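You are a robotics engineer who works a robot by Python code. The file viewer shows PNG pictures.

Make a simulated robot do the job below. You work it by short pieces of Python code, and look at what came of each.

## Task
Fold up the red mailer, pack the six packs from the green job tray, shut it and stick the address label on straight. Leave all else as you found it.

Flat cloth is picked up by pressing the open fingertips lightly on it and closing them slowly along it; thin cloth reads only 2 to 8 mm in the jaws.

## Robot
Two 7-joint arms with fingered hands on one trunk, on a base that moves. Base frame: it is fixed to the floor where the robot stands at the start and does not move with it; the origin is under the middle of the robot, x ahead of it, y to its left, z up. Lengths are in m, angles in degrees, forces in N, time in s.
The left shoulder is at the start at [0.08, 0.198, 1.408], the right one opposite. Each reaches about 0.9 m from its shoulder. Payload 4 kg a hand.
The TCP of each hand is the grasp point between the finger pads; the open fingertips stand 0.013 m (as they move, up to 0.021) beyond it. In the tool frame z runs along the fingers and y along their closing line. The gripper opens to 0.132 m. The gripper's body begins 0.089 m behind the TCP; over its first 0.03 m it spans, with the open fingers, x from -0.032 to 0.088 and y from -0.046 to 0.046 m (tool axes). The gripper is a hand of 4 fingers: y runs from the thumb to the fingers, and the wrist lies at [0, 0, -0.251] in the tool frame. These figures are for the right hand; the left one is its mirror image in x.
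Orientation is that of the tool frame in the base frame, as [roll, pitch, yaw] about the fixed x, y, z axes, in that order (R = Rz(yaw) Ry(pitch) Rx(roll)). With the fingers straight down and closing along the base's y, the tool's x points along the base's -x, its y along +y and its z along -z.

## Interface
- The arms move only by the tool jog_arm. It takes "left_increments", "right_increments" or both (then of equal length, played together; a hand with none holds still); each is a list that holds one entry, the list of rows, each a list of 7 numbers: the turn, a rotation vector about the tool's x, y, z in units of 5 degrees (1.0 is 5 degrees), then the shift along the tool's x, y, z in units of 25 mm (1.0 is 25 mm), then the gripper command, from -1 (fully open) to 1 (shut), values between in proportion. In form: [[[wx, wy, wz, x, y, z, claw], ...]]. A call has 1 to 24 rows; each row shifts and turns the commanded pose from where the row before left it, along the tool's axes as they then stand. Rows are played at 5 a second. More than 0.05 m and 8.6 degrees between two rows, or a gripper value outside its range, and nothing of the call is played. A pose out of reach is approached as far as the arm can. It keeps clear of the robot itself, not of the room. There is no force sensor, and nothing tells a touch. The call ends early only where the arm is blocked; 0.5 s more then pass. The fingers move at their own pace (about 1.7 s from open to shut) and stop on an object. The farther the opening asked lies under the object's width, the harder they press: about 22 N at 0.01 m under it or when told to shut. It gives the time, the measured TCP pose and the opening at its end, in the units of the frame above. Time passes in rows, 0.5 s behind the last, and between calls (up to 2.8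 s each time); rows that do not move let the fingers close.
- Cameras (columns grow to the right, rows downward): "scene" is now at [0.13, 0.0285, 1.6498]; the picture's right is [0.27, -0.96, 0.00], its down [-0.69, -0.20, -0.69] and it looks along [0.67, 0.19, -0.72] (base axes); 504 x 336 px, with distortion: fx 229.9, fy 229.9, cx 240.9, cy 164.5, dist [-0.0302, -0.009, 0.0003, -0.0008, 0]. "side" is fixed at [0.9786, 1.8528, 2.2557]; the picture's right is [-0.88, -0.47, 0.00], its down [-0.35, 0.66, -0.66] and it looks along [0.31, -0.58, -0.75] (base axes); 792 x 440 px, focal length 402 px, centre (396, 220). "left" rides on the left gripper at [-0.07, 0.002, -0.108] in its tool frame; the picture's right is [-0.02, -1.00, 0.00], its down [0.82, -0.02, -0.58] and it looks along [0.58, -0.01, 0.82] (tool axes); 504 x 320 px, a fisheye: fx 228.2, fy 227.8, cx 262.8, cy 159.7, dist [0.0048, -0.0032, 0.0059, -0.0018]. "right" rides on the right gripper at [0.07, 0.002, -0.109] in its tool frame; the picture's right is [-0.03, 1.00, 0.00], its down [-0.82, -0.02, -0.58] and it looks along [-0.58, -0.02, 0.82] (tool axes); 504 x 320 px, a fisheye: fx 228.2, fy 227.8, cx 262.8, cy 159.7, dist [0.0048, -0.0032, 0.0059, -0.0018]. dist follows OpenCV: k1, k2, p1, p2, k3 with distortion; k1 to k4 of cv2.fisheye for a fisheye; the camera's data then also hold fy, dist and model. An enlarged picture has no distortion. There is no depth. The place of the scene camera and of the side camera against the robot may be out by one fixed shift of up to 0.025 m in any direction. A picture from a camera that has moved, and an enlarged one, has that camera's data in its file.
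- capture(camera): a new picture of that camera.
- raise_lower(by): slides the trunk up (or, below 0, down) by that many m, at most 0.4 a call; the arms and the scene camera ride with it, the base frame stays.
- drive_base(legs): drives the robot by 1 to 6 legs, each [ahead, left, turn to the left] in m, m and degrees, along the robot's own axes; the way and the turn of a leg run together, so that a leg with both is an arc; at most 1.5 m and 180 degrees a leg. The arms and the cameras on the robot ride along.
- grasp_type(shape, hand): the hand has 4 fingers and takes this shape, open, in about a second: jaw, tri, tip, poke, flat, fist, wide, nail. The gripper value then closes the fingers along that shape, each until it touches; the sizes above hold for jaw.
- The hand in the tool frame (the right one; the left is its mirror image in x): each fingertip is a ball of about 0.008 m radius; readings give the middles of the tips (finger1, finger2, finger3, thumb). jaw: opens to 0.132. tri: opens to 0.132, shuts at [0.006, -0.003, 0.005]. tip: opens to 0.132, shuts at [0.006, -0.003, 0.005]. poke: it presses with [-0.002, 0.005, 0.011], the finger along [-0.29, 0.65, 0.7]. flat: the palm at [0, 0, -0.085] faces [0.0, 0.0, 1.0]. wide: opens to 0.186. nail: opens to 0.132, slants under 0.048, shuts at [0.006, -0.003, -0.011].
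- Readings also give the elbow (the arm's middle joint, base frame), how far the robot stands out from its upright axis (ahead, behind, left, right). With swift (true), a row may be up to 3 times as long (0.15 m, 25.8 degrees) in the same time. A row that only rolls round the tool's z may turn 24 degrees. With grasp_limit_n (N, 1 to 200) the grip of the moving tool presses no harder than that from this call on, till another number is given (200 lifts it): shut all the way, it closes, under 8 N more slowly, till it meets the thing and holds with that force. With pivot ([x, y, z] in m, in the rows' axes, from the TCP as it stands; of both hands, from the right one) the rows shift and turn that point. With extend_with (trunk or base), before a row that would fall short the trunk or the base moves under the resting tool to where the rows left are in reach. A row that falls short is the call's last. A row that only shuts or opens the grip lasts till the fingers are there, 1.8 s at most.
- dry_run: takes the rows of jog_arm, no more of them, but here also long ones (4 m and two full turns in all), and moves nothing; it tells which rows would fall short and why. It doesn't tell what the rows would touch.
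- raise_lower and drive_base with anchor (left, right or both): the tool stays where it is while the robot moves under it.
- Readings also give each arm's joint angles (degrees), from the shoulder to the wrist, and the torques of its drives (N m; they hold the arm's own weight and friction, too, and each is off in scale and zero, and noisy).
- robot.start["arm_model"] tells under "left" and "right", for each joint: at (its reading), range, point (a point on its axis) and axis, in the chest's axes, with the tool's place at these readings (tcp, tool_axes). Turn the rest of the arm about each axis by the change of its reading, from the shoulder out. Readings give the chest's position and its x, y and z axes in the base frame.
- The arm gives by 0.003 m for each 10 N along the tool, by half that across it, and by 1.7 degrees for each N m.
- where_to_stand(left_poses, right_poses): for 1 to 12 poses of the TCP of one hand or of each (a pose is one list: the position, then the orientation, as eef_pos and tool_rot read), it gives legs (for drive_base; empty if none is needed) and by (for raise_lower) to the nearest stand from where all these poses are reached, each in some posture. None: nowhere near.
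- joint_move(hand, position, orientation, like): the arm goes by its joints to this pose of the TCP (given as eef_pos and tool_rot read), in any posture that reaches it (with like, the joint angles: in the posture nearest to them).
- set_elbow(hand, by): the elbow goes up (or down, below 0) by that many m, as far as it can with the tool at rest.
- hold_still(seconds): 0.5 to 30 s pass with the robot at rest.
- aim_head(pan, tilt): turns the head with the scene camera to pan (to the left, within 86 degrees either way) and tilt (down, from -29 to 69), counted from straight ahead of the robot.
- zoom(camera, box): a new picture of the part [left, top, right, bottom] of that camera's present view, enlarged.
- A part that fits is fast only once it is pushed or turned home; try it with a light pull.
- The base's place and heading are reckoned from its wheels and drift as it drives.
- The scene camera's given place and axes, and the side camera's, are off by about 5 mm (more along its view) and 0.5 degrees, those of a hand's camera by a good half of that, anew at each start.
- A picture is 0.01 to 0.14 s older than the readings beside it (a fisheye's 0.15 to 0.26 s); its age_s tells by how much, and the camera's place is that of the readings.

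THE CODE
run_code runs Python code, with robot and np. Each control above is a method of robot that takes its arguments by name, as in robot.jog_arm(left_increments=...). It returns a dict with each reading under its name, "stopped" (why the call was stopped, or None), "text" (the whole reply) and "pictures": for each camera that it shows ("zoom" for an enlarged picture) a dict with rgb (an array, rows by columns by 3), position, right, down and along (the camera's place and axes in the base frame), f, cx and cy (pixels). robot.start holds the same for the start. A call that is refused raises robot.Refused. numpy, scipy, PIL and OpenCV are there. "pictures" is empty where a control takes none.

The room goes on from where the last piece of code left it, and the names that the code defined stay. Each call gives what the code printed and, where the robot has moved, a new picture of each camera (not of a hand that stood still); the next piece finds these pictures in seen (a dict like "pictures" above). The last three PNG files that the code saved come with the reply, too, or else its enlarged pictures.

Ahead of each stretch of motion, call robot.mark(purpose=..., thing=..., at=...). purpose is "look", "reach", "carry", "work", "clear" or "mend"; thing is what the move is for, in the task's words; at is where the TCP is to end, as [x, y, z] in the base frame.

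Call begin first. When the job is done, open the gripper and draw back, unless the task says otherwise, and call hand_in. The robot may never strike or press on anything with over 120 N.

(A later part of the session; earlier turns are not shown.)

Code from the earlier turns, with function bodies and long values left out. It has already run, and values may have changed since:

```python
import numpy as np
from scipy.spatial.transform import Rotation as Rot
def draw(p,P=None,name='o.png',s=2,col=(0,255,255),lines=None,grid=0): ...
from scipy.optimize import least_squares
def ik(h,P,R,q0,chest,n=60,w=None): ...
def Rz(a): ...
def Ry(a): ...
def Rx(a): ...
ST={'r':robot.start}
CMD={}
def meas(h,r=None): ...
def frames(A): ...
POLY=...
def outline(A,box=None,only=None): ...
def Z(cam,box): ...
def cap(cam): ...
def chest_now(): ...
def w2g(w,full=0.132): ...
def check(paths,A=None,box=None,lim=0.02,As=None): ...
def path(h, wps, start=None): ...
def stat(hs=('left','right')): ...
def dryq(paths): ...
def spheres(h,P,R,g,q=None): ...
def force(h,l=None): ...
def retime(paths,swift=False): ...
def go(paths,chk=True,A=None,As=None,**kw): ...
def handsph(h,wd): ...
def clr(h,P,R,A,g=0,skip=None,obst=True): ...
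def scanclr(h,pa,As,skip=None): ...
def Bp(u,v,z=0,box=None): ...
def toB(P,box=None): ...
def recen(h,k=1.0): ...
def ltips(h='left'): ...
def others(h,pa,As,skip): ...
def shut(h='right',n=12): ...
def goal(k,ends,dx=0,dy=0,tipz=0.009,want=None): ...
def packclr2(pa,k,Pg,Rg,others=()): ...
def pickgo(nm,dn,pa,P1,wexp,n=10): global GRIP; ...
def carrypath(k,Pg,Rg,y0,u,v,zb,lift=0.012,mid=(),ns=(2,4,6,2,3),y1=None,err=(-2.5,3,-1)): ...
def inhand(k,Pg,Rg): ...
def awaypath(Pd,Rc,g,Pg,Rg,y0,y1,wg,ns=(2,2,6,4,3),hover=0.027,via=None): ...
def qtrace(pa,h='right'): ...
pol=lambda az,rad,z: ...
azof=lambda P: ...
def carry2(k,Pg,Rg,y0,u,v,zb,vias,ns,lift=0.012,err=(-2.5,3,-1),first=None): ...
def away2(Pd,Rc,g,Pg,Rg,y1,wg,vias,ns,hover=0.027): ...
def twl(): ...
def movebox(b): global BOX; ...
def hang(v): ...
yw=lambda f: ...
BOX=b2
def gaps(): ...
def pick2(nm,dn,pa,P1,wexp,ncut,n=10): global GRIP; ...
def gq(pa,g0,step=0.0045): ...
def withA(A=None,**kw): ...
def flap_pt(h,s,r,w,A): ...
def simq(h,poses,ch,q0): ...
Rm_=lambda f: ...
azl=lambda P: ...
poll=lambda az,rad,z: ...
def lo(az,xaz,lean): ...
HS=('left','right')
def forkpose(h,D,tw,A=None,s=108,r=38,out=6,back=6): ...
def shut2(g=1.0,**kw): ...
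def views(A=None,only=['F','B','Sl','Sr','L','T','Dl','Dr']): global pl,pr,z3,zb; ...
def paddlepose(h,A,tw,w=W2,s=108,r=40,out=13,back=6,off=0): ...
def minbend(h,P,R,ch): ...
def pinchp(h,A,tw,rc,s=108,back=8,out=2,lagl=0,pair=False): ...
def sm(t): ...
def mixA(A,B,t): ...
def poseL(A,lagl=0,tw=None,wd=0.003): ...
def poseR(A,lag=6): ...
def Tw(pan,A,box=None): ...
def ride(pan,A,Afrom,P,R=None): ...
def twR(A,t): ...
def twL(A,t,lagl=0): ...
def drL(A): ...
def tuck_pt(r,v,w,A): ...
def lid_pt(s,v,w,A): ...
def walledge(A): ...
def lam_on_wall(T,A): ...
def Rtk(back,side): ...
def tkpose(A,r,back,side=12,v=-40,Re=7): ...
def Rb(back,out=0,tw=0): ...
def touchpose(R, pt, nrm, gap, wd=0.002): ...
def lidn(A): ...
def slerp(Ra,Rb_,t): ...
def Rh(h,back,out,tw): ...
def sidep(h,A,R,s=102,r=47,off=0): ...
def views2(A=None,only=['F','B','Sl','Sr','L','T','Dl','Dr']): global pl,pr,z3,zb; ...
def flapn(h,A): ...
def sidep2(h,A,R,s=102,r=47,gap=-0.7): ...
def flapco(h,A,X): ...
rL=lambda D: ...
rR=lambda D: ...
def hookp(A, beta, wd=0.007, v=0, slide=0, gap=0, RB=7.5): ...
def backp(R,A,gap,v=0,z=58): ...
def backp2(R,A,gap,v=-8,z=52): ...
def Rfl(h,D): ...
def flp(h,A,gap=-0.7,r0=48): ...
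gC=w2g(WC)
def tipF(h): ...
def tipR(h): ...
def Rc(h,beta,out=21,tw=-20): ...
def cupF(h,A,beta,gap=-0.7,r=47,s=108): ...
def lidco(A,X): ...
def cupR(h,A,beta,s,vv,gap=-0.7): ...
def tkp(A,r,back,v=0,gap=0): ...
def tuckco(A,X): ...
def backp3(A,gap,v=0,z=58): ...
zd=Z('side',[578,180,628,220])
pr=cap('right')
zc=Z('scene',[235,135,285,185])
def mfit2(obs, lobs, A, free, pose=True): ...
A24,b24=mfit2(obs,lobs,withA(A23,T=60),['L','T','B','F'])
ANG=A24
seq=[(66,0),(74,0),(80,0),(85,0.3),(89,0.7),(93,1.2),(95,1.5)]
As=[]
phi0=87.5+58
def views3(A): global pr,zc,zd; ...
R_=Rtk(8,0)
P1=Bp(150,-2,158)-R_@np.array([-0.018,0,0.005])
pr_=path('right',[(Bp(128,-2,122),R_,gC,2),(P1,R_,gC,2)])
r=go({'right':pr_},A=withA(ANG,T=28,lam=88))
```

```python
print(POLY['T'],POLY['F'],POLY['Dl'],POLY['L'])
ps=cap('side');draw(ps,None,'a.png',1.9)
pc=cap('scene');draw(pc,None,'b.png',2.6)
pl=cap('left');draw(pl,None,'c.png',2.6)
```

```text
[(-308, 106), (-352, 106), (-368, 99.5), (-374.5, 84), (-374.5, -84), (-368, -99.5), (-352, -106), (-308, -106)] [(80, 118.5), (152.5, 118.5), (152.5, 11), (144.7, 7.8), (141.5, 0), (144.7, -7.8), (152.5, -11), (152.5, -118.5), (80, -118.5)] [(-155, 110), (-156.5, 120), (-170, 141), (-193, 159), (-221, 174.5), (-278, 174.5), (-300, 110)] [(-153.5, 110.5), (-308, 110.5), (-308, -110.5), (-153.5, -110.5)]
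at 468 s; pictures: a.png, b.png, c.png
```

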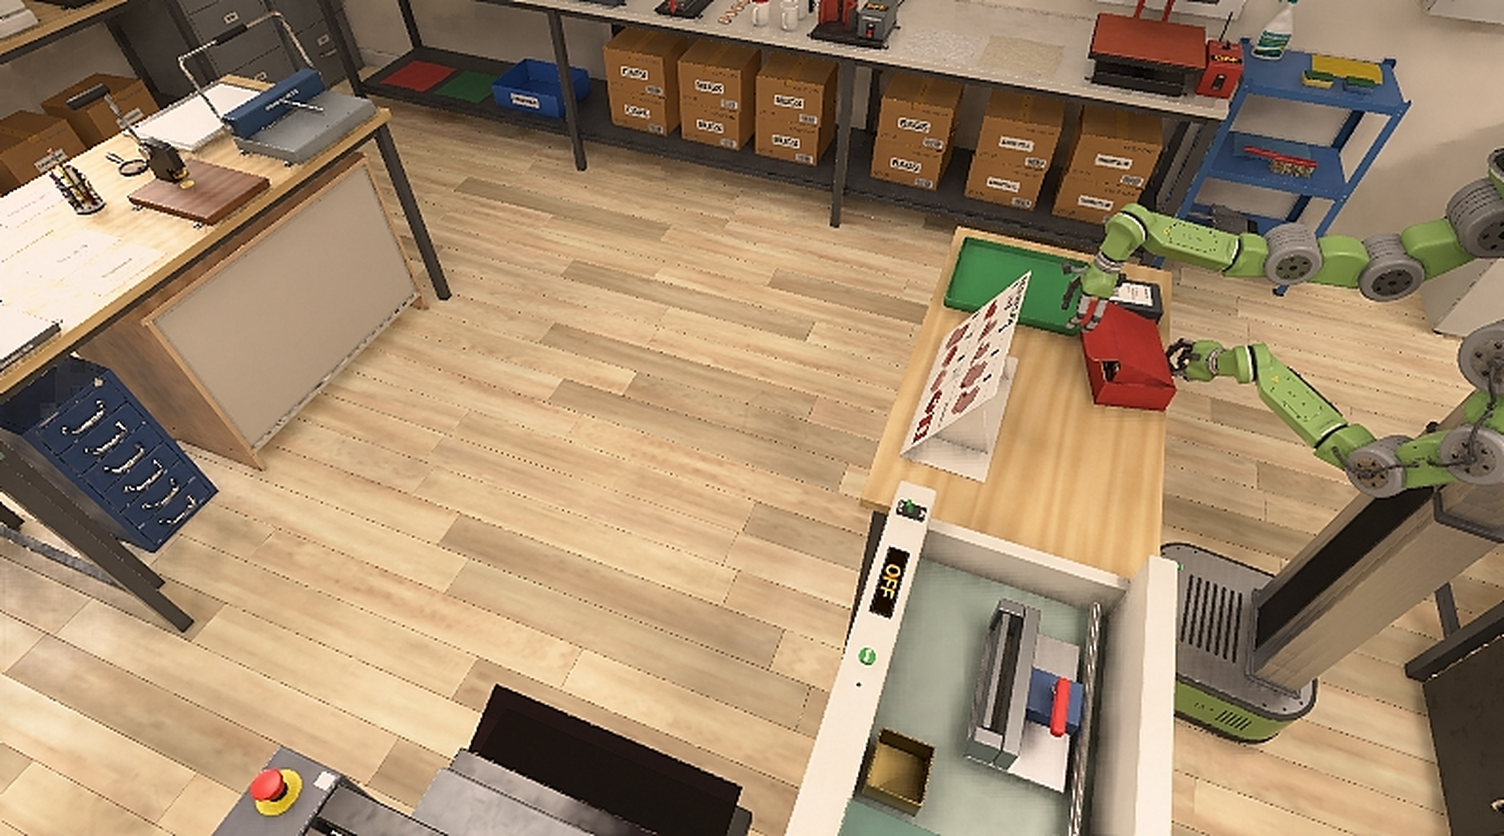

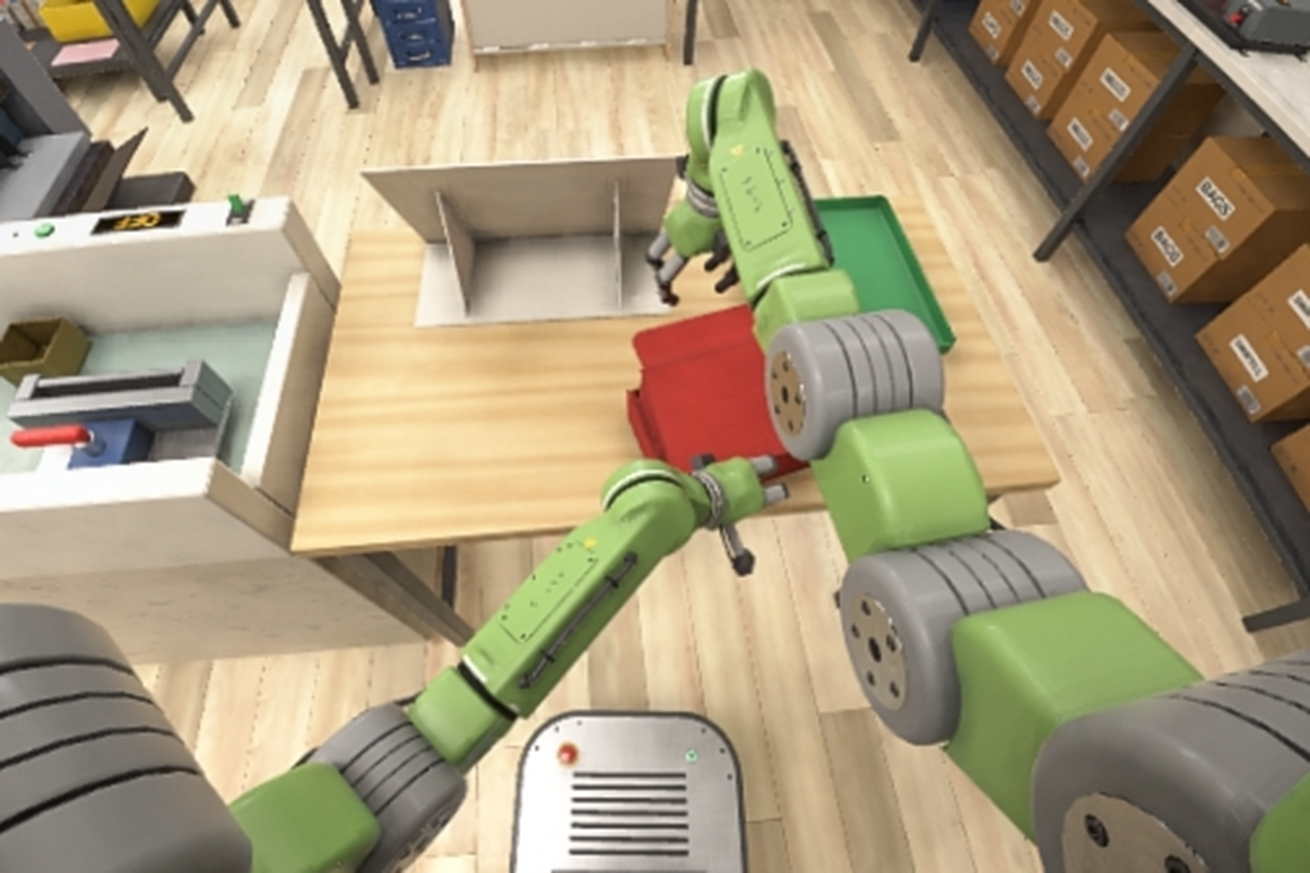

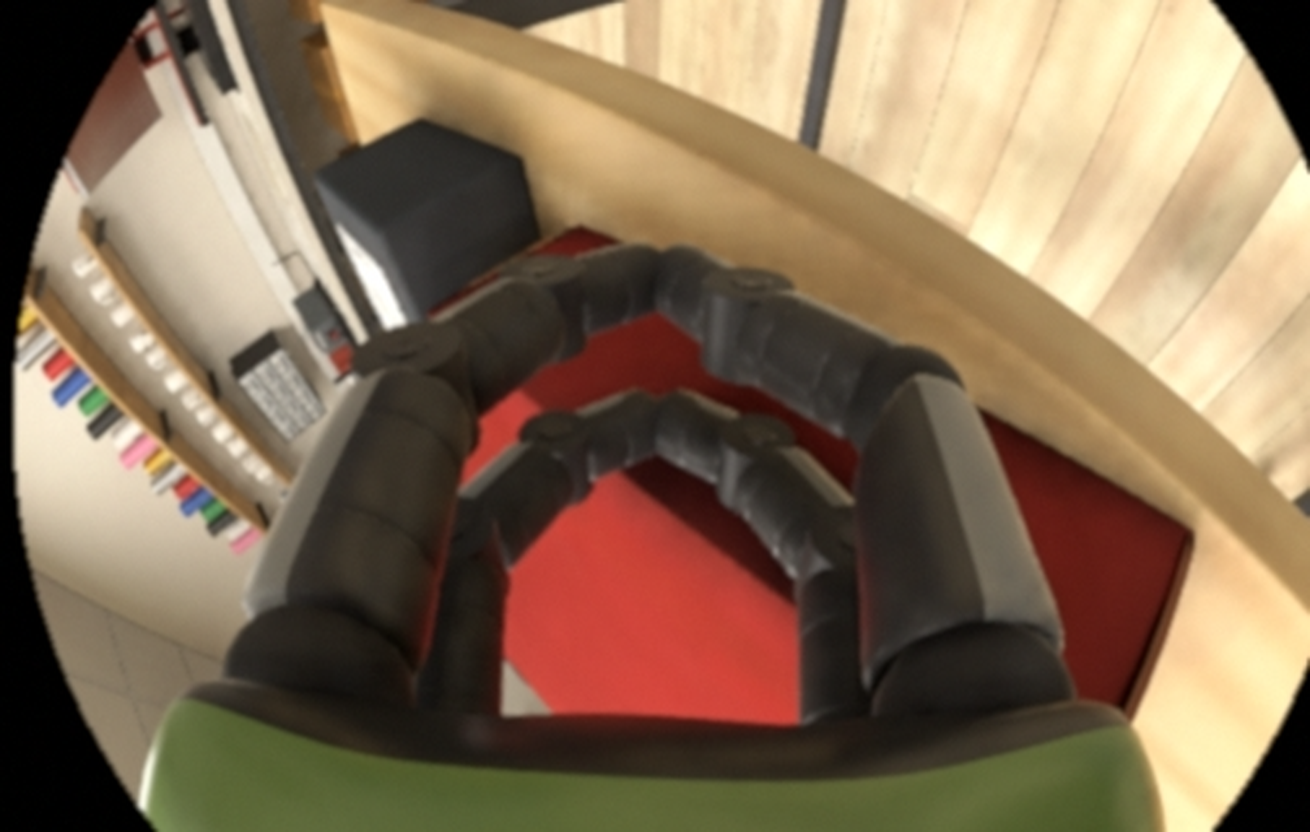

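```python
obs=[(zd,1.9,'base',(80,120.5),(342,710)),(zd,1.9,'base',(-80,120.5),(972,776)),(zd,1.9,'L',(-308,110),(572,325)),
(zd,1.9,'F',(153.5,117.5),(443,508)),(zd,1.9,'B',(-153.5,117.5),(1083,570)),(zc,2.4,'L',(-308,110),(357,230)),
(zd,1.9,'T',(-352,106),(385,308)),(zc,2.4,'T',(-352,106),(318,112)),(zc,2.4,'F',(153.5,118.5),(302,338))]
lobs=[(pr,2.6,'T',-374.5,(600,428)),(pr,2.6,'T',-374.5,(780,424)),(pr,2.6,'T',-308,(660,600)),(pr,2.6,'F',80,(600,405)),(pr,2.6,'F',80,(860,401))]
A30,B30=mfit2(obs,lobs,withA(ANG,lam=68,T=27),['L','T','B','F'])
print(B30,A30['L']+A30['B']-90)
L=outline(A30,box=B30,only=['F','B','Sl','L','T'])
draw(zd,None,'a.png',1.9,lines=L);draw(pr,None,'b.png',2.6,lines=L);draw(zc,None,'c.png',2.4,lines=L)
```

```text
[ 5.  -3.2 -0.4] {'L': 66.6, 'T': 28.2, 'B': 91.4, 'F': 92.6} [-1.2  0.5  0.2 -3.  -0.9  1.7  0.7  0.6 -0.9 -2.2 -0.8  0.3 -2.   3.  -1.7 -0.9  1.1 -1.5  0.   1.7  0.   2.2 -0.   3.   0.   0.6  0.   1. ]
{'O': array([0.795 , 0.2567, 0.8841]), 'a': 21.04832842885477} 68.03613551767867
at 468 s; pictures: a.png, b.png, c.png
```

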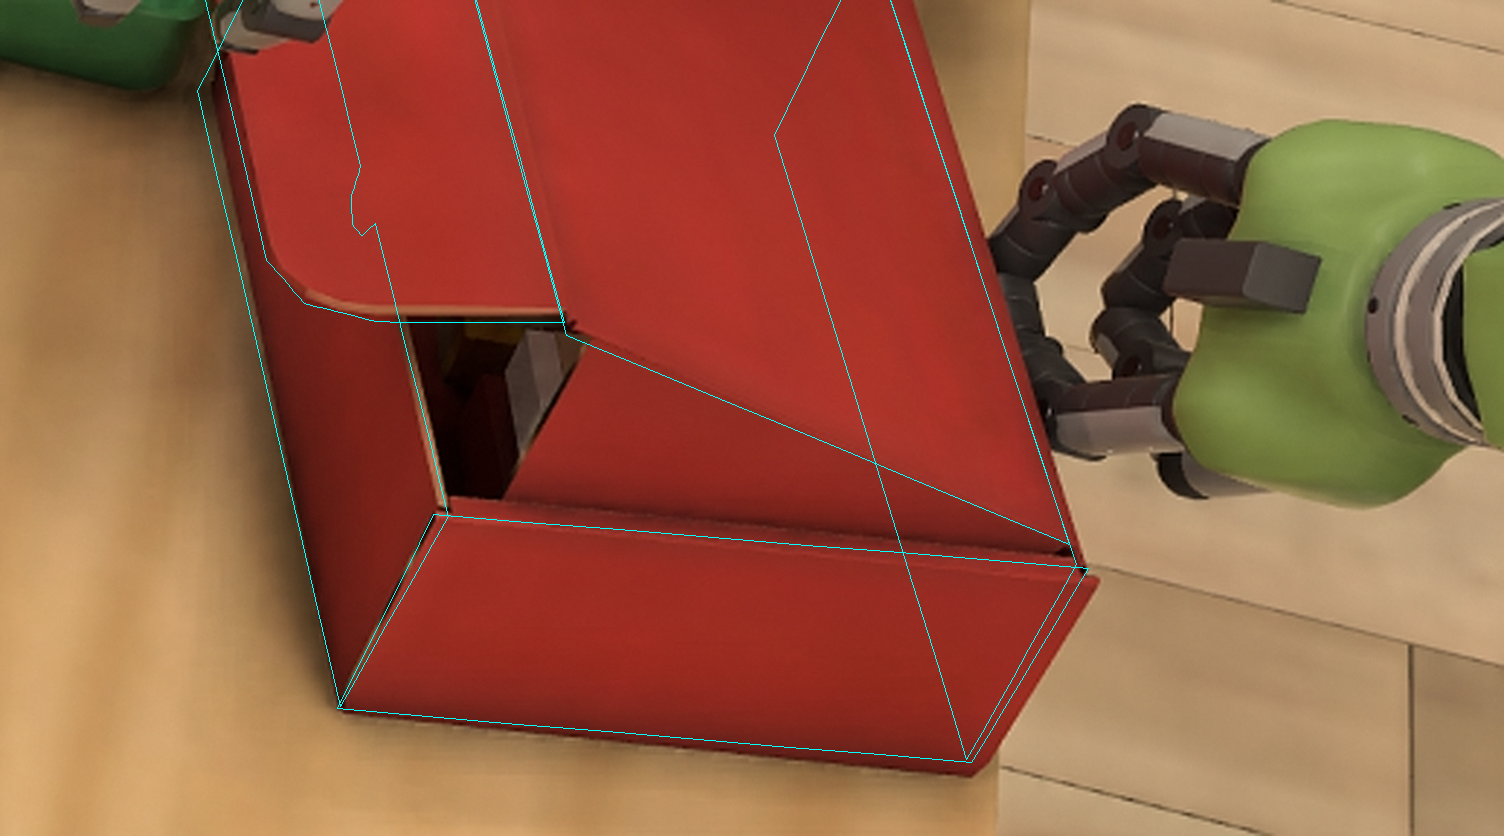

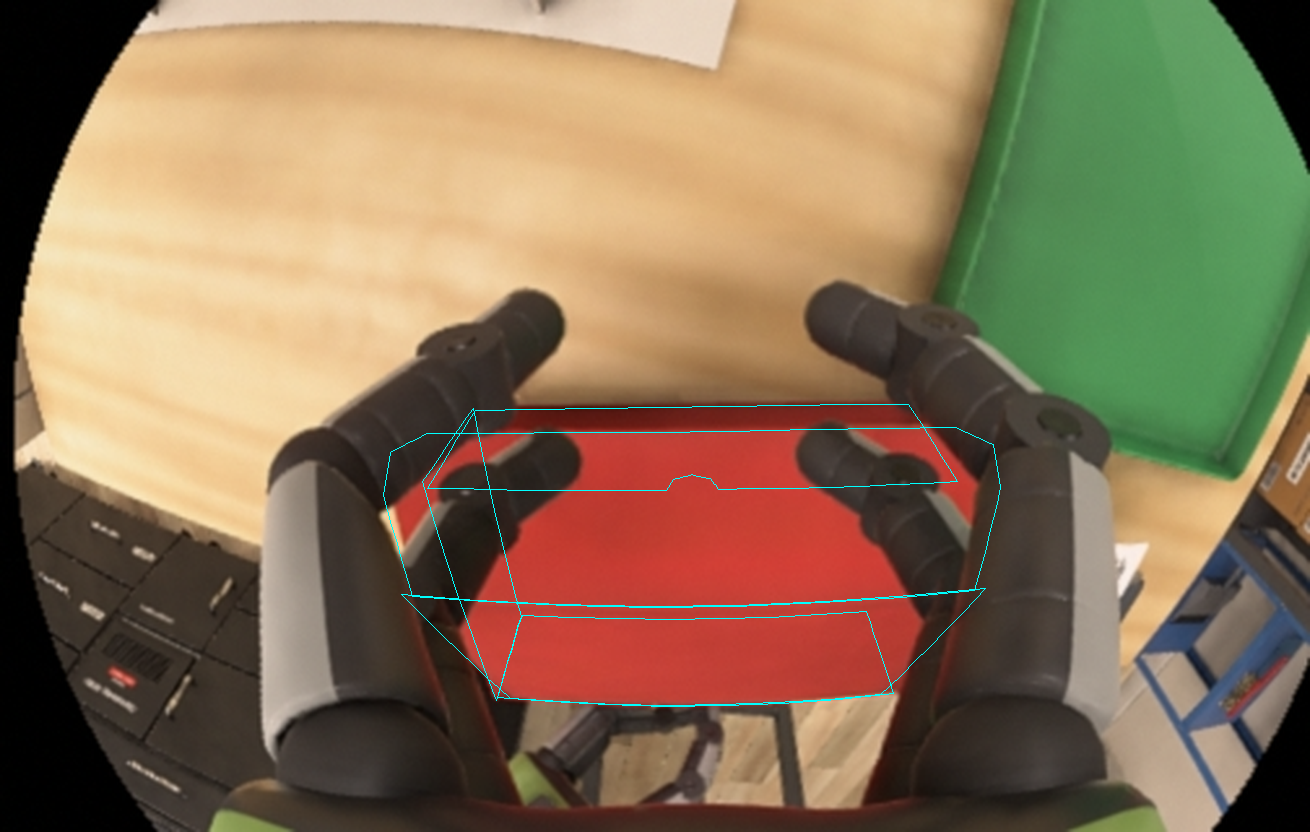

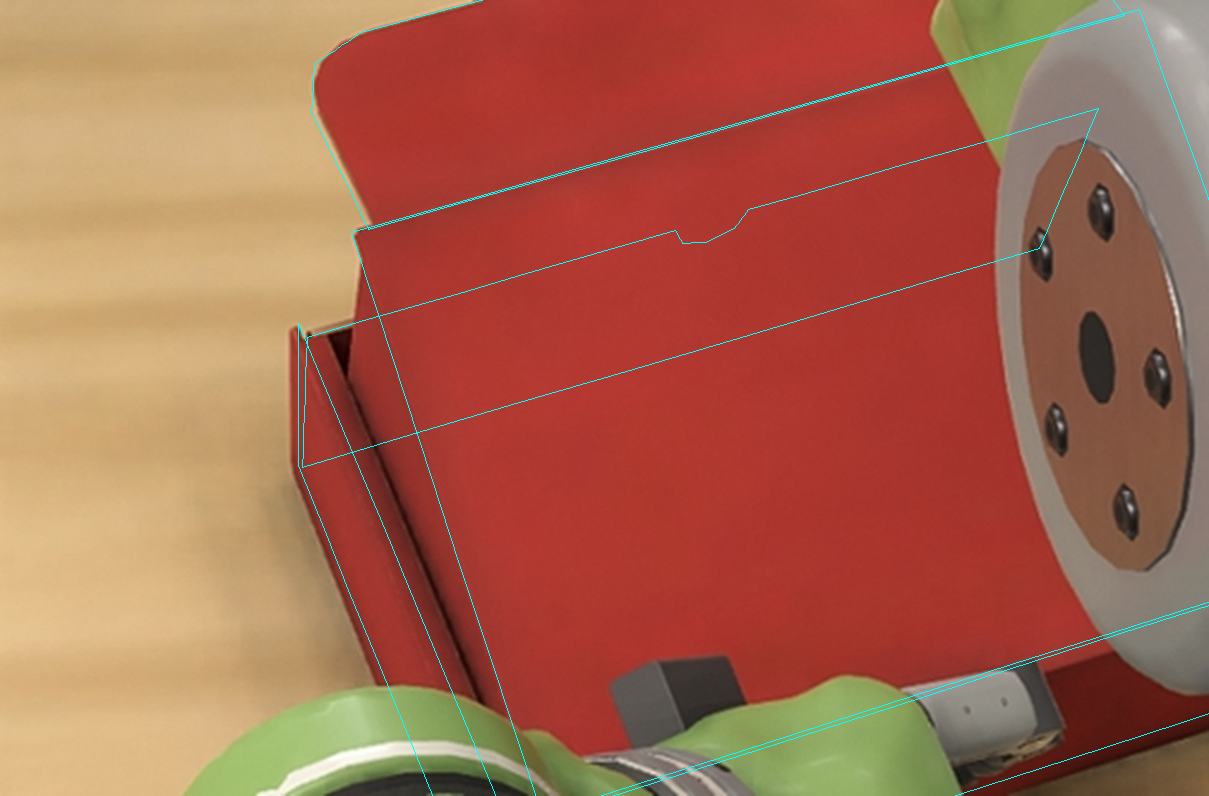

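```python
BOX.update(B30);ANG.update(A30)
np.set_printoptions(suppress=True,linewidth=200)
for h in HS:
    P,R=meas(h);print(h,np.round(toB(P),1));print(np.round(Rz(BOX['a']).T@R,2));print(ltips(h))
print(np.round(handsph('right',0.05)*1000,1)[:14])
print(np.round(handsph('left',0.10)*1000,1)[:14])
print(tuck_pt(66.5,0,0,ANG),lid_pt(154.5,0,0,ANG),lid_pt(0,0,0,ANG),walledge(ANG))
```

```text
left [-107.5    2.7   56.3]
[[ 0.97 -0.16  0.19]
 [ 0.02 -0.7  -0.72]
 [ 0.25  0.7  -0.67]]
[[-125.3   -5.2   52.5]
 [ -90.5   -4.9   62.4]
 [ -88.8    1.9   54.9]
 [-123.7    1.4   45.9]]
right [159.    3.  161.8]
[[ 0.99  0.    0.14]
 [ 0.   -1.    0.  ]
 [ 0.14 -0.   -0.99]]
[[178.  -29.4 159.3]
 [142.7 -30.8 153.6]
 [142.1  36.8 154.4]
 [177.6  36.7 159.5]]
[[  18.    33.     5.     8.5]
 [  18.    38.    -5.6    8.5]
 [  18.    42.9  -16.3    9.5]
 [  18.    47.4  -32.2    9.5]
 [  18.    51.9  -48.1   10.5]
 [  18.    45.6  -62.    10.5]
 [  18.    39.3  -76.    10.5]
 [  10.    24.  -110.    24. ]
 [  18.   -33.     5.     8.5]
 [  18.   -38.    -5.6    8.5]
 [  18.   -42.9  -16.3    9.5]
 [  18.   -47.4  -32.2    9.5]
 [  18.   -51.9  -48.1   10.5]
 [  18.   -45.6  -62.    10.5]]
[[ -18.    58.     5.     8.5]
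 [ -18.    63.    -5.6    8.5]
 [ -18.    67.9  -16.3    9.5]
 [ -18.    61.2  -32.8    9.5]
 [ -18.    54.5  -49.3   10.5]
 [ -18.    47.3  -62.9   10.5]
 [ -18.    40.2  -76.4   10.5]
 [ -10.    24.  -110.    24. ]
 [ -18.   -58.     5.     8.5]
 [ -18.   -63.    -5.6    8.5]
 [ -18.   -67.9  -16.3    9.5]
 [ -18.   -61.2  -32.8    9.5]
 [ -18.   -54.5  -49.3   10.5]
 [ -18.   -47.3  -62.9   10.5]]
[131.0663   0.     122.0637] [ 65.4404   0.     129.3374] [-77.846   0.     71.551] [78.6722  0.     72.5152]
at 468 s; pictures: none, as the robot has not moved
```

```python
def Rst(p,sig,sy): # p: fingers pitched forward from straight down; sig: wrist to the left; sy=+1 fingers(+y) in front
    z=np.array([0,0,-1.]);y=np.array([sy,0,0.]);R=np.c_[np.cross(y,z),y,z]
    return Rz(BOX['a'])@Rx(-sig)@Ry(-p)@R
def balls(P,R,w): return np.array([toB(P+R@np.array([sx*0.018,s*(0.008+w/2),0.005])) for s in(1,-1) for sx in(1,-1)])
def backco(A,X):
    q=np.linalg.inv(frames(A)['B'])@np.r_[X,1];return np.array([-q[0]-80,q[1],q[2]])
def lidc(A,X):
    q=np.linalg.inv(frames(A)['L'])@np.r_[X,1];return np.array([-q[0]-153.5,q[1],q[2]])
def straddle(lam,sig,sy,w=0.105,zr=62,v=10,gap=0.5,A=None):
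    A=withA(A or ANG,lam=lam)
    def un(x): return Bp(x[0],v,x[1]),Rst(x[2],sig,sy)
    def res(x):
        P,R=un(x);b=balls(P,R,w);b=b[np.argsort(b[:,0])];re=b[:2];fr=b[2:]
        return [max(backco(A,k)[2] for k in re)+7.5+gap,re[:,2].max()-zr,max(lidc(A,k)[2] for k in fr)+7.5]
    s=least_squares(res,[-45,90,38]);P,R=un(s.x);return P,R,s.x[2]
def edgepose(u,z,back,dl,v=0): # tip's outer corner at (u,z); ball centre dl mm beyond it along the finger
    R=Rtk(back,0);Rb_=Rz(BOX['a']).T@R
    c=np.array([u,v,z])+Rb_[:,0]*8+Rb_[:,2]*dl
    return Bp(*c)-R@np.array([-0.018,0,0.005]),R
ch=chest_now();qL=np.array(ST['r']['left_joint angles']);qR=np.array(ST['r']['right_joint angles'])
Rp=[edgepose(131,122,12,6),edgepose(100,100,8,6),edgepose(70,82,3,-2)]
qs=[];q=qR
for P,R in Rp:
    q,e,a,_=ik('right',P,R,q,ch);qs.append(q);print('R',np.round(toB(P)),np.round(q),round(e*1000),round(a))
for sy in(1,-1):
  for sig in(0,15,30):
    P,R,p=straddle(61,sig,sy,v=15);q=qL
    for t in np.linspace(0,1,8)[1:]:
        q,e,a,_=ik('left',CMD['left'][0]*(1-t)+P*t,slerp(CMD['left'][1],R,t),q,ch)
    X,rr,nm=spheres('left',P,R,w2g(0.105),q);ds=[]
    for (P2,R2),q2 in zip(Rp,qs):
        Y,r2,n2=spheres('right',P2,R2,gC,q2);d=np.linalg.norm(X[:,None]-Y[None],axis=2)-rr[:,None]-r2[None];i,j=np.unravel_index(d.argmin(),d.shape);ds.append('%.0f %s/%s'%(d.min()*1000,nm[i],n2[j]))
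    print(sy,sig,'pitch',round(p),np.round(toB(P)),np.round(q),round(e*1000),round(a),ds,'rot',round(np.degrees(Rot.from_matrix(R@CMD['left'][1].T).magnitude())),np.round(balls(P,R,0.105)).tolist())
```

```text
R [157.   0. 126.] [ -10.   31.   38.   27.  150.  101. -131.] 0 0
R [126.  -0. 103.] [ -10.   26.   41.   27.  148.  105. -132.] 0 0
R [96.  0. 90.] [ -10.   23.   44.   26.  145.  110. -135.] 0 0
1 0 pitch 35 [-39.  15. 101.] [ -53.    3.   47.   48.    0. -106.  105.] 0 0 ['-35 body/arm', '-40 body/arm', '-39 body/arm'] rot 92 [[14.0, 33.0, 131.0], [14.0, -3.0, 131.0], [-85.0, 33.0, 62.0], [-85.0, -3.0, 62.0]]
1 15 pitch 40 [-42.  15.  98.] [-54.  -9.  47.  61.  -8. -90. 107.] 0 0 ['-21 body/arm', '-33 body/arm', '-36 body/arm'] rot 93 [[7.0, 41.0, 127.0], [7.0, 7.0, 137.0], [-86.0, 21.0, 53.0], [-86.0, -13.0, 62.0]]
1 30 pitch 47 [-49.  15.  94.] [-57. -13.  39.  71. -24. -76. 120.] 0 0 ['33 body/arm', '19 body/arm', '14 body/arm'] rot 97 [[-4.0, 51.0, 121.0], [-4.0, 20.0, 139.0], [-86.0, 7.0, 44.0], [-86.0, -25.0, 62.0]]
-1 0 pitch 35 [-39.  15. 101.] [ -53.    5.   42.   53.    1. -107.  -75.] 0 0 ['-35 body/arm', '-40 body/arm', '-39 body/arm'] rot 108 [[-85.0, -3.0, 62.0], [-85.0, 33.0, 62.0], [14.0, -3.0, 131.0], [14.0, 33.0, 131.0]]
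-1 15 pitch 40 [-42.  15.  98.] [-54.  -7.  43.  64.  -8. -91. -73.] 0 0 ['-21 body/arm', '-33 body/arm', '-36 body/arm'] rot 101 [[-86.0, -13.0, 62.0], [-86.0, 21.0, 53.0], [7.0, 7.0, 137.0], [7.0, 41.0, 127.0]]
-1 30 pitch 47 [-49.  15.  94.] [-57. -14.  41.  69. -24. -75. -60.] 0 0 ['33 body/arm', '19 body/arm', '14 body/arm'] rot 96 [[-86.0, -25.0, 62.0], [-86.0, 7.0, 44.0], [-4.0, 20.0, 139.0], [-4.0, 51.0, 121.0]]
at 468 s; pictures: none, as the robot has not moved
```

```python
wS=0.105;gS=w2g(wS)
for sy in(1,-1):
    PS,RS,p=straddle(61,38,sy,v=30)
    print(sy,'pitch',round(p),np.round(toB(PS)),np.round(balls(PS,RS,wS)).tolist(),{k:round(v) for k,v in clr('left',PS,RS,withA(lam=61),gS).items() if v<30})
    P0,R0,g0=CMD['left']
    Pm=PS-RS[:,2]*0.035+Rz(BOX['a'])@[-0.012,0,0]
    P1=P0+Rz(BOX['a'])@[-0.018,0.012,0.025]
    pl_=path('left',[(P1,slerp(R0,RS,0.15),g0+(gS-g0)*0.15,3),(Pm,slerp(R0,RS,0.9),gS,10),(PS-RS[:,2]*0.006,RS,gS,4),(PS,RS,gS,2)])
    Pr,Rr=edgepose(131.1+5,122.1,12,8)
    pr_=path('right',[(None,None,None,8),(Pr+Rz(BOX['a'])@[0.003,0,0.012],Rr,gC,7),(Pr,Rr,gC,4)])
    check({'left':pl_,'right':pr_});scanclr('left',pl_,[ANG]);print(dryq(retime({'left':pl_,'right':pr_})))
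scanclr('right',pr_,[ANG])
```

```text
1 pitch 53 [-54.  30.  91.] [[-13.0, 72.0, 116.0], [-13.0, 44.0, 138.0], [-86.0, 13.0, 40.0], [-86.0, -16.0, 62.0]] {'B': -3, 'L': -3, 'Dl': 26}
19 rows; left/tip/B -3@18, right/tip/T 3@18, left/tip/L 4@18, right/fing/T 6@18 {'left': array([-60., -15.,  32.,  76., -36., -71., 133.]), 'right': array([ -10.,   33.,   36.,   26.,  151.,  100., -130.])}
0:B11 1:B18 2:B22 3:B23 4:B25 5:B27 6:B28 7:B30 8:B32 9:B34 10:B35 11:B36 12:B36 13:B30 14:B19 15:B9 16:B2 17:B-1 18:B-3
every row is in reach
-1 pitch 53 [-54.  30.  91.] [[-86.0, -16.0, 62.0], [-86.0, 13.0, 40.0], [-13.0, 44.0, 138.0], [-13.0, 72.0, 116.0]] {'B': -3, 'L': -3, 'Dl': 26}
19 rows; left/tip/B -3@18, right/tip/T 3@18, left/tip/L 4@18, right/fing/T 6@18 {'left': array([-60., -19.,  39.,  70., -37., -70., -46.]), 'right': array([ -10.,   33.,   36.,   26.,  151.,  100., -130.])}
0:B9 1:B16 2:L17 3:L15 4:L14 5:L15 6:L18 7:L13 8:L10 9:L13 10:L18 11:L23 12:L28 13:L26 14:L20 15:B10 16:B2 17:B-1 18:B-3
every row is in reach
0:T28 1:T28 2:T28 3:T28 4:T28 5:T28 6:T28 7:T28 8:T27 9:T24 10:T20 11:T16 12:T13 13:T10 14:T9 15:T8 16:T7 17:T5 18:T3
at 472 s; pictures: scene, side
```

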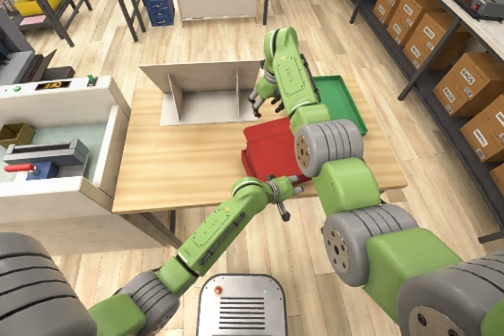

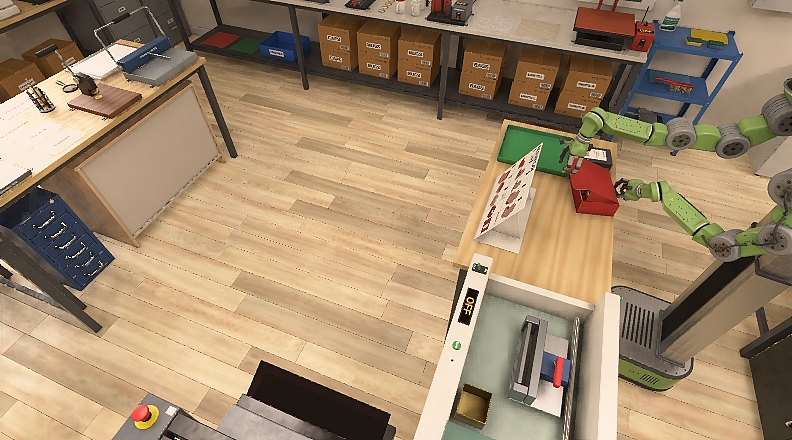

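```python
PS,RS,p=straddle(60.2,38,-1,v=30,gap=2.5)
P0,R0,g0=CMD['left']
Pm=PS-RS[:,2]*0.035+Rz(BOX['a'])@[-0.014,0,0.004]
P1=P0+Rz(BOX['a'])@[-0.024,0.012,0.025]
pl_=path('left',[(P1,slerp(R0,RS,0.15),g0+(gS-g0)*0.15,3),(Pm,slerp(R0,RS,0.9),gS,10),(PS-RS[:,2]*0.006,RS,gS,4),(PS,RS,gS,2)])
scanclr('left',pl_,[ANG])
robot.mark(purpose='reach',thing='tuck flap and lid of the red mailer',at=Pr.tolist())
go({'left':pl_,'right':pr_})
print(ltips('left'),ltips('right'))
views3(ANG)
```

```text
0:B12 1:B20 2:L23 3:L21 4:B19 5:L19 6:L23 7:L19 8:B16 9:L19 10:L23 11:L28 12:L33 13:L31 14:L23 15:B12 16:B4 17:B1 18:B-1
19 rows; left/tip/B -1@18, right/tip/T 3@18, left/tip/L 5@18, right/fing/T 6@18 {'left': array([-60., -19.,  40.,  70., -37., -70., -45.]), 'right': array([ -10.,   33.,   36.,   26.,  151.,  100., -130.])}
left B [-52.4  28.2  89.3] err [ 3.3 -1.8 -2.1] [ 0.   0.  -0.1] w 0.1027 q [-59.6, -18.6, 39.7, 69.1, -37.4, -69.4, -45.5] elb [-314.  421.  244.]
right B [161.6  -1.  121.8] err [-0.5 -1.  -2.8] [-0.  -0.2 -0.1] w 0.0497 q [-10.4, 32.0, 36.6, 26.7, 151.0, 100.0, -129.8] elb [-197.   51.  374.]
[[-85.2  10.7  36.8]
 [-84.9 -17.9  60.2]
 [-11.3  42.3 135.7]
 [-11.6  69.8 114.6]] [[180.5 -33.6 120.8]
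 [145.7 -34.7 112.6]
 [145.6  32.9 113.1]
 [180.6  32.5 120.8]]
at 479 s; pictures: scene, right, left, side, a.png, b.png, c.png
```

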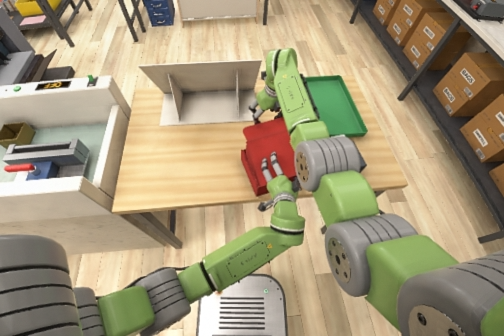

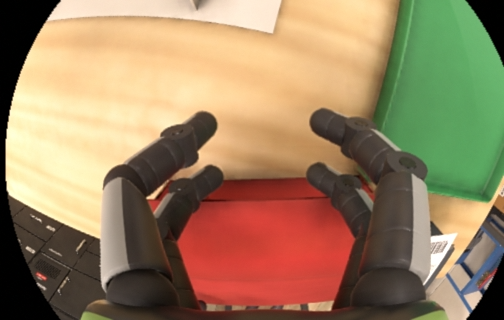

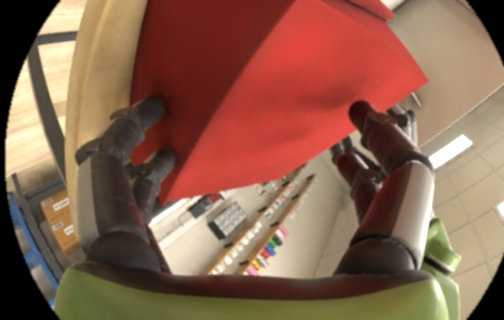

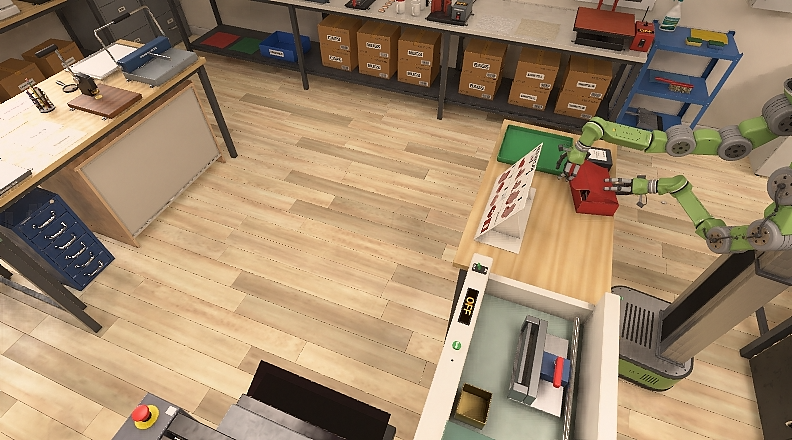

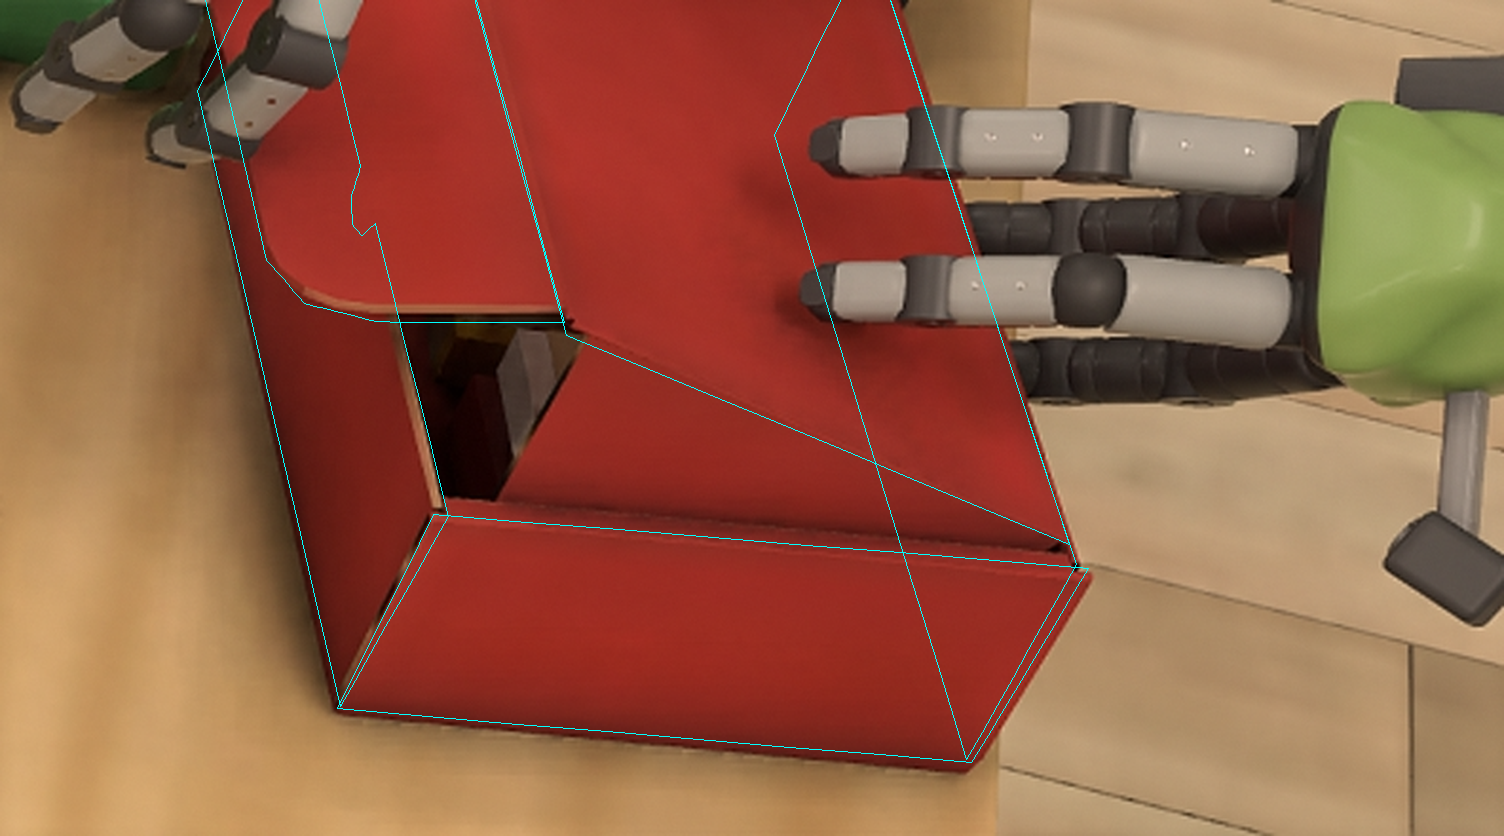

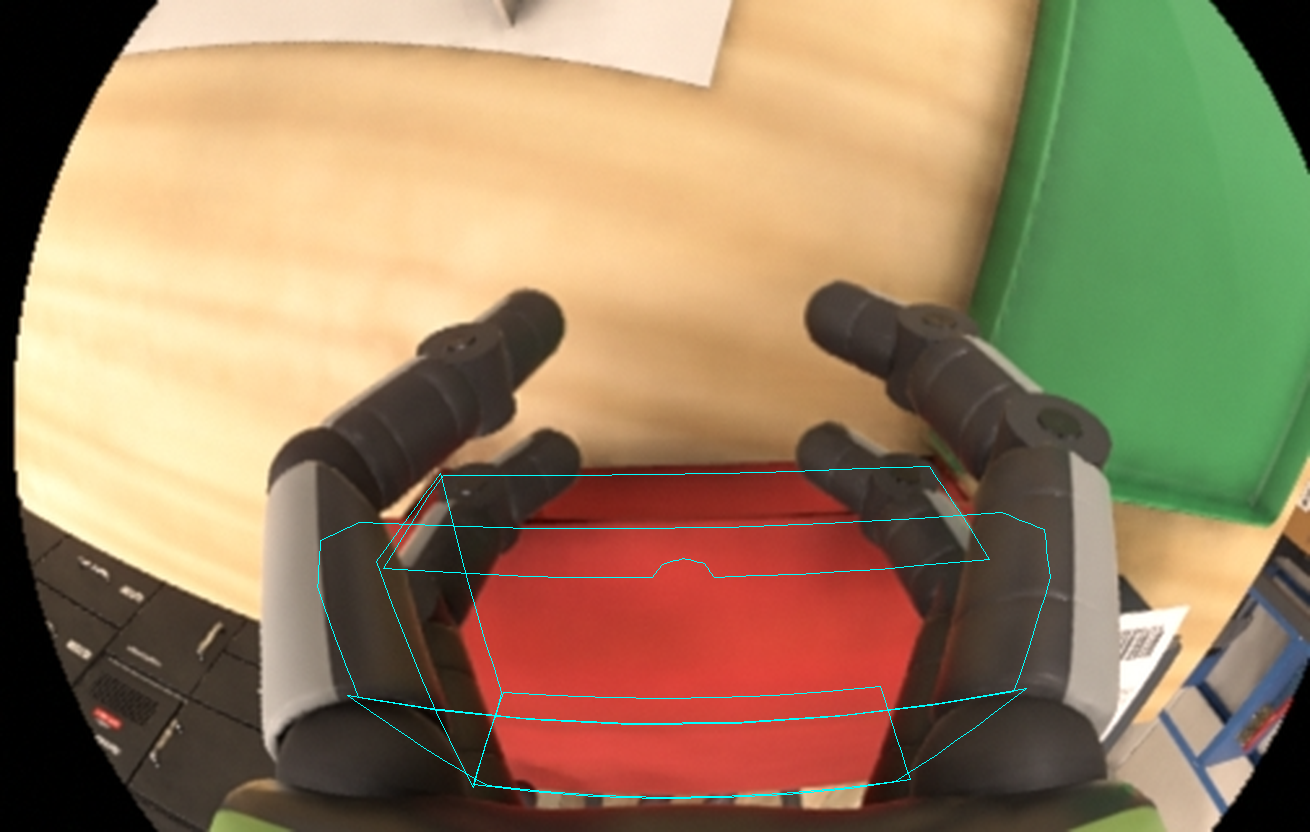

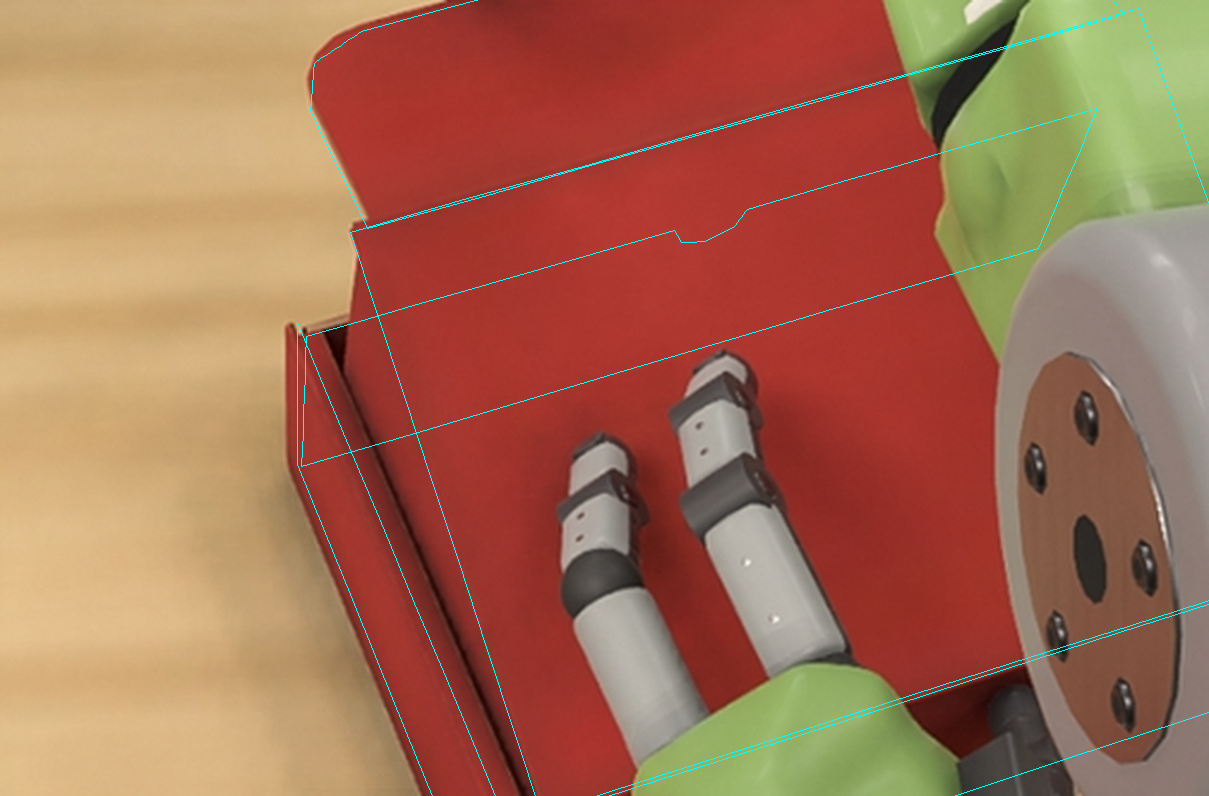

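```python
BOX['O']=BOX['O']+Rz(BOX['a'])@[0.0015,0.0005,0]
def tipuz(lam,T): t=tuck_pt(66.5,0,-1,withA(lam=lam,T=T));return t[0],t[2]
eR=Rz(BOX['a'])@np.array([0,0,-0.002])
def ep(lam,T,back,dl):
    P,R=edgepose(*tipuz(lam,T),back,dl);return P-eR,R
wp=[(68,28,12,8,2),(65.5,42,11,8,3),(63.5,56,9,8,3),(62,70,7,8,3)]
pr_=path('right',[(*ep(*w[:4]),gC,w[4]) for w in wp])
for w in wp: print(np.round(tipuz(*w[:2]),1),np.round(toB(ep(*w[:4])[0]+ep(*w[:4])[1]@[-0.018,0,0.005]),1))
robot.mark(purpose='work',thing='tuck flap of the red mailer',at=pr_[-1][0].tolist())
A31=withA(lam=62,T=70)
go({'right':pr_},A=A31)
print(ltips('left'),ltips('right'))
views3(A31)
```

```text
[131.2 123.4] [140.7   0.  119.2]
[125.8 116.6] [135.2   0.  112.2]
[117.9 108.7] [127.1   0.  104. ]
[107.6 100.5] [116.5   0.   95.5]
11 rows; right/tip/T -0@10, right/fing/T 6@10 {'right': array([ -10.,   32.,   36.,   24.,  149.,  103., -131.])}
right B [131.8  -0.5  99. ] err [-2.  -0.5 -3.7] [ 0.  -0.3  0.1] w 0.049 q [-10.3, 30.0, 37.5, 25.5, 148.8, 103.4, -131.6] elb [-204.   49.  370.]
[[-87.9  10.7  37.1]
 [-87.8 -17.9  60.4]
 [-14.9  42.  136.8]
 [-15.1  69.5 115.9]] [[150.6 -33.   96.4]
 [114.6 -33.7  91.4]
 [114.5  32.5  91.7]
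 [150.6  33.1  96.4]]
at 482 s; pictures: scene, right, side, a.png, b.png, c.png
```

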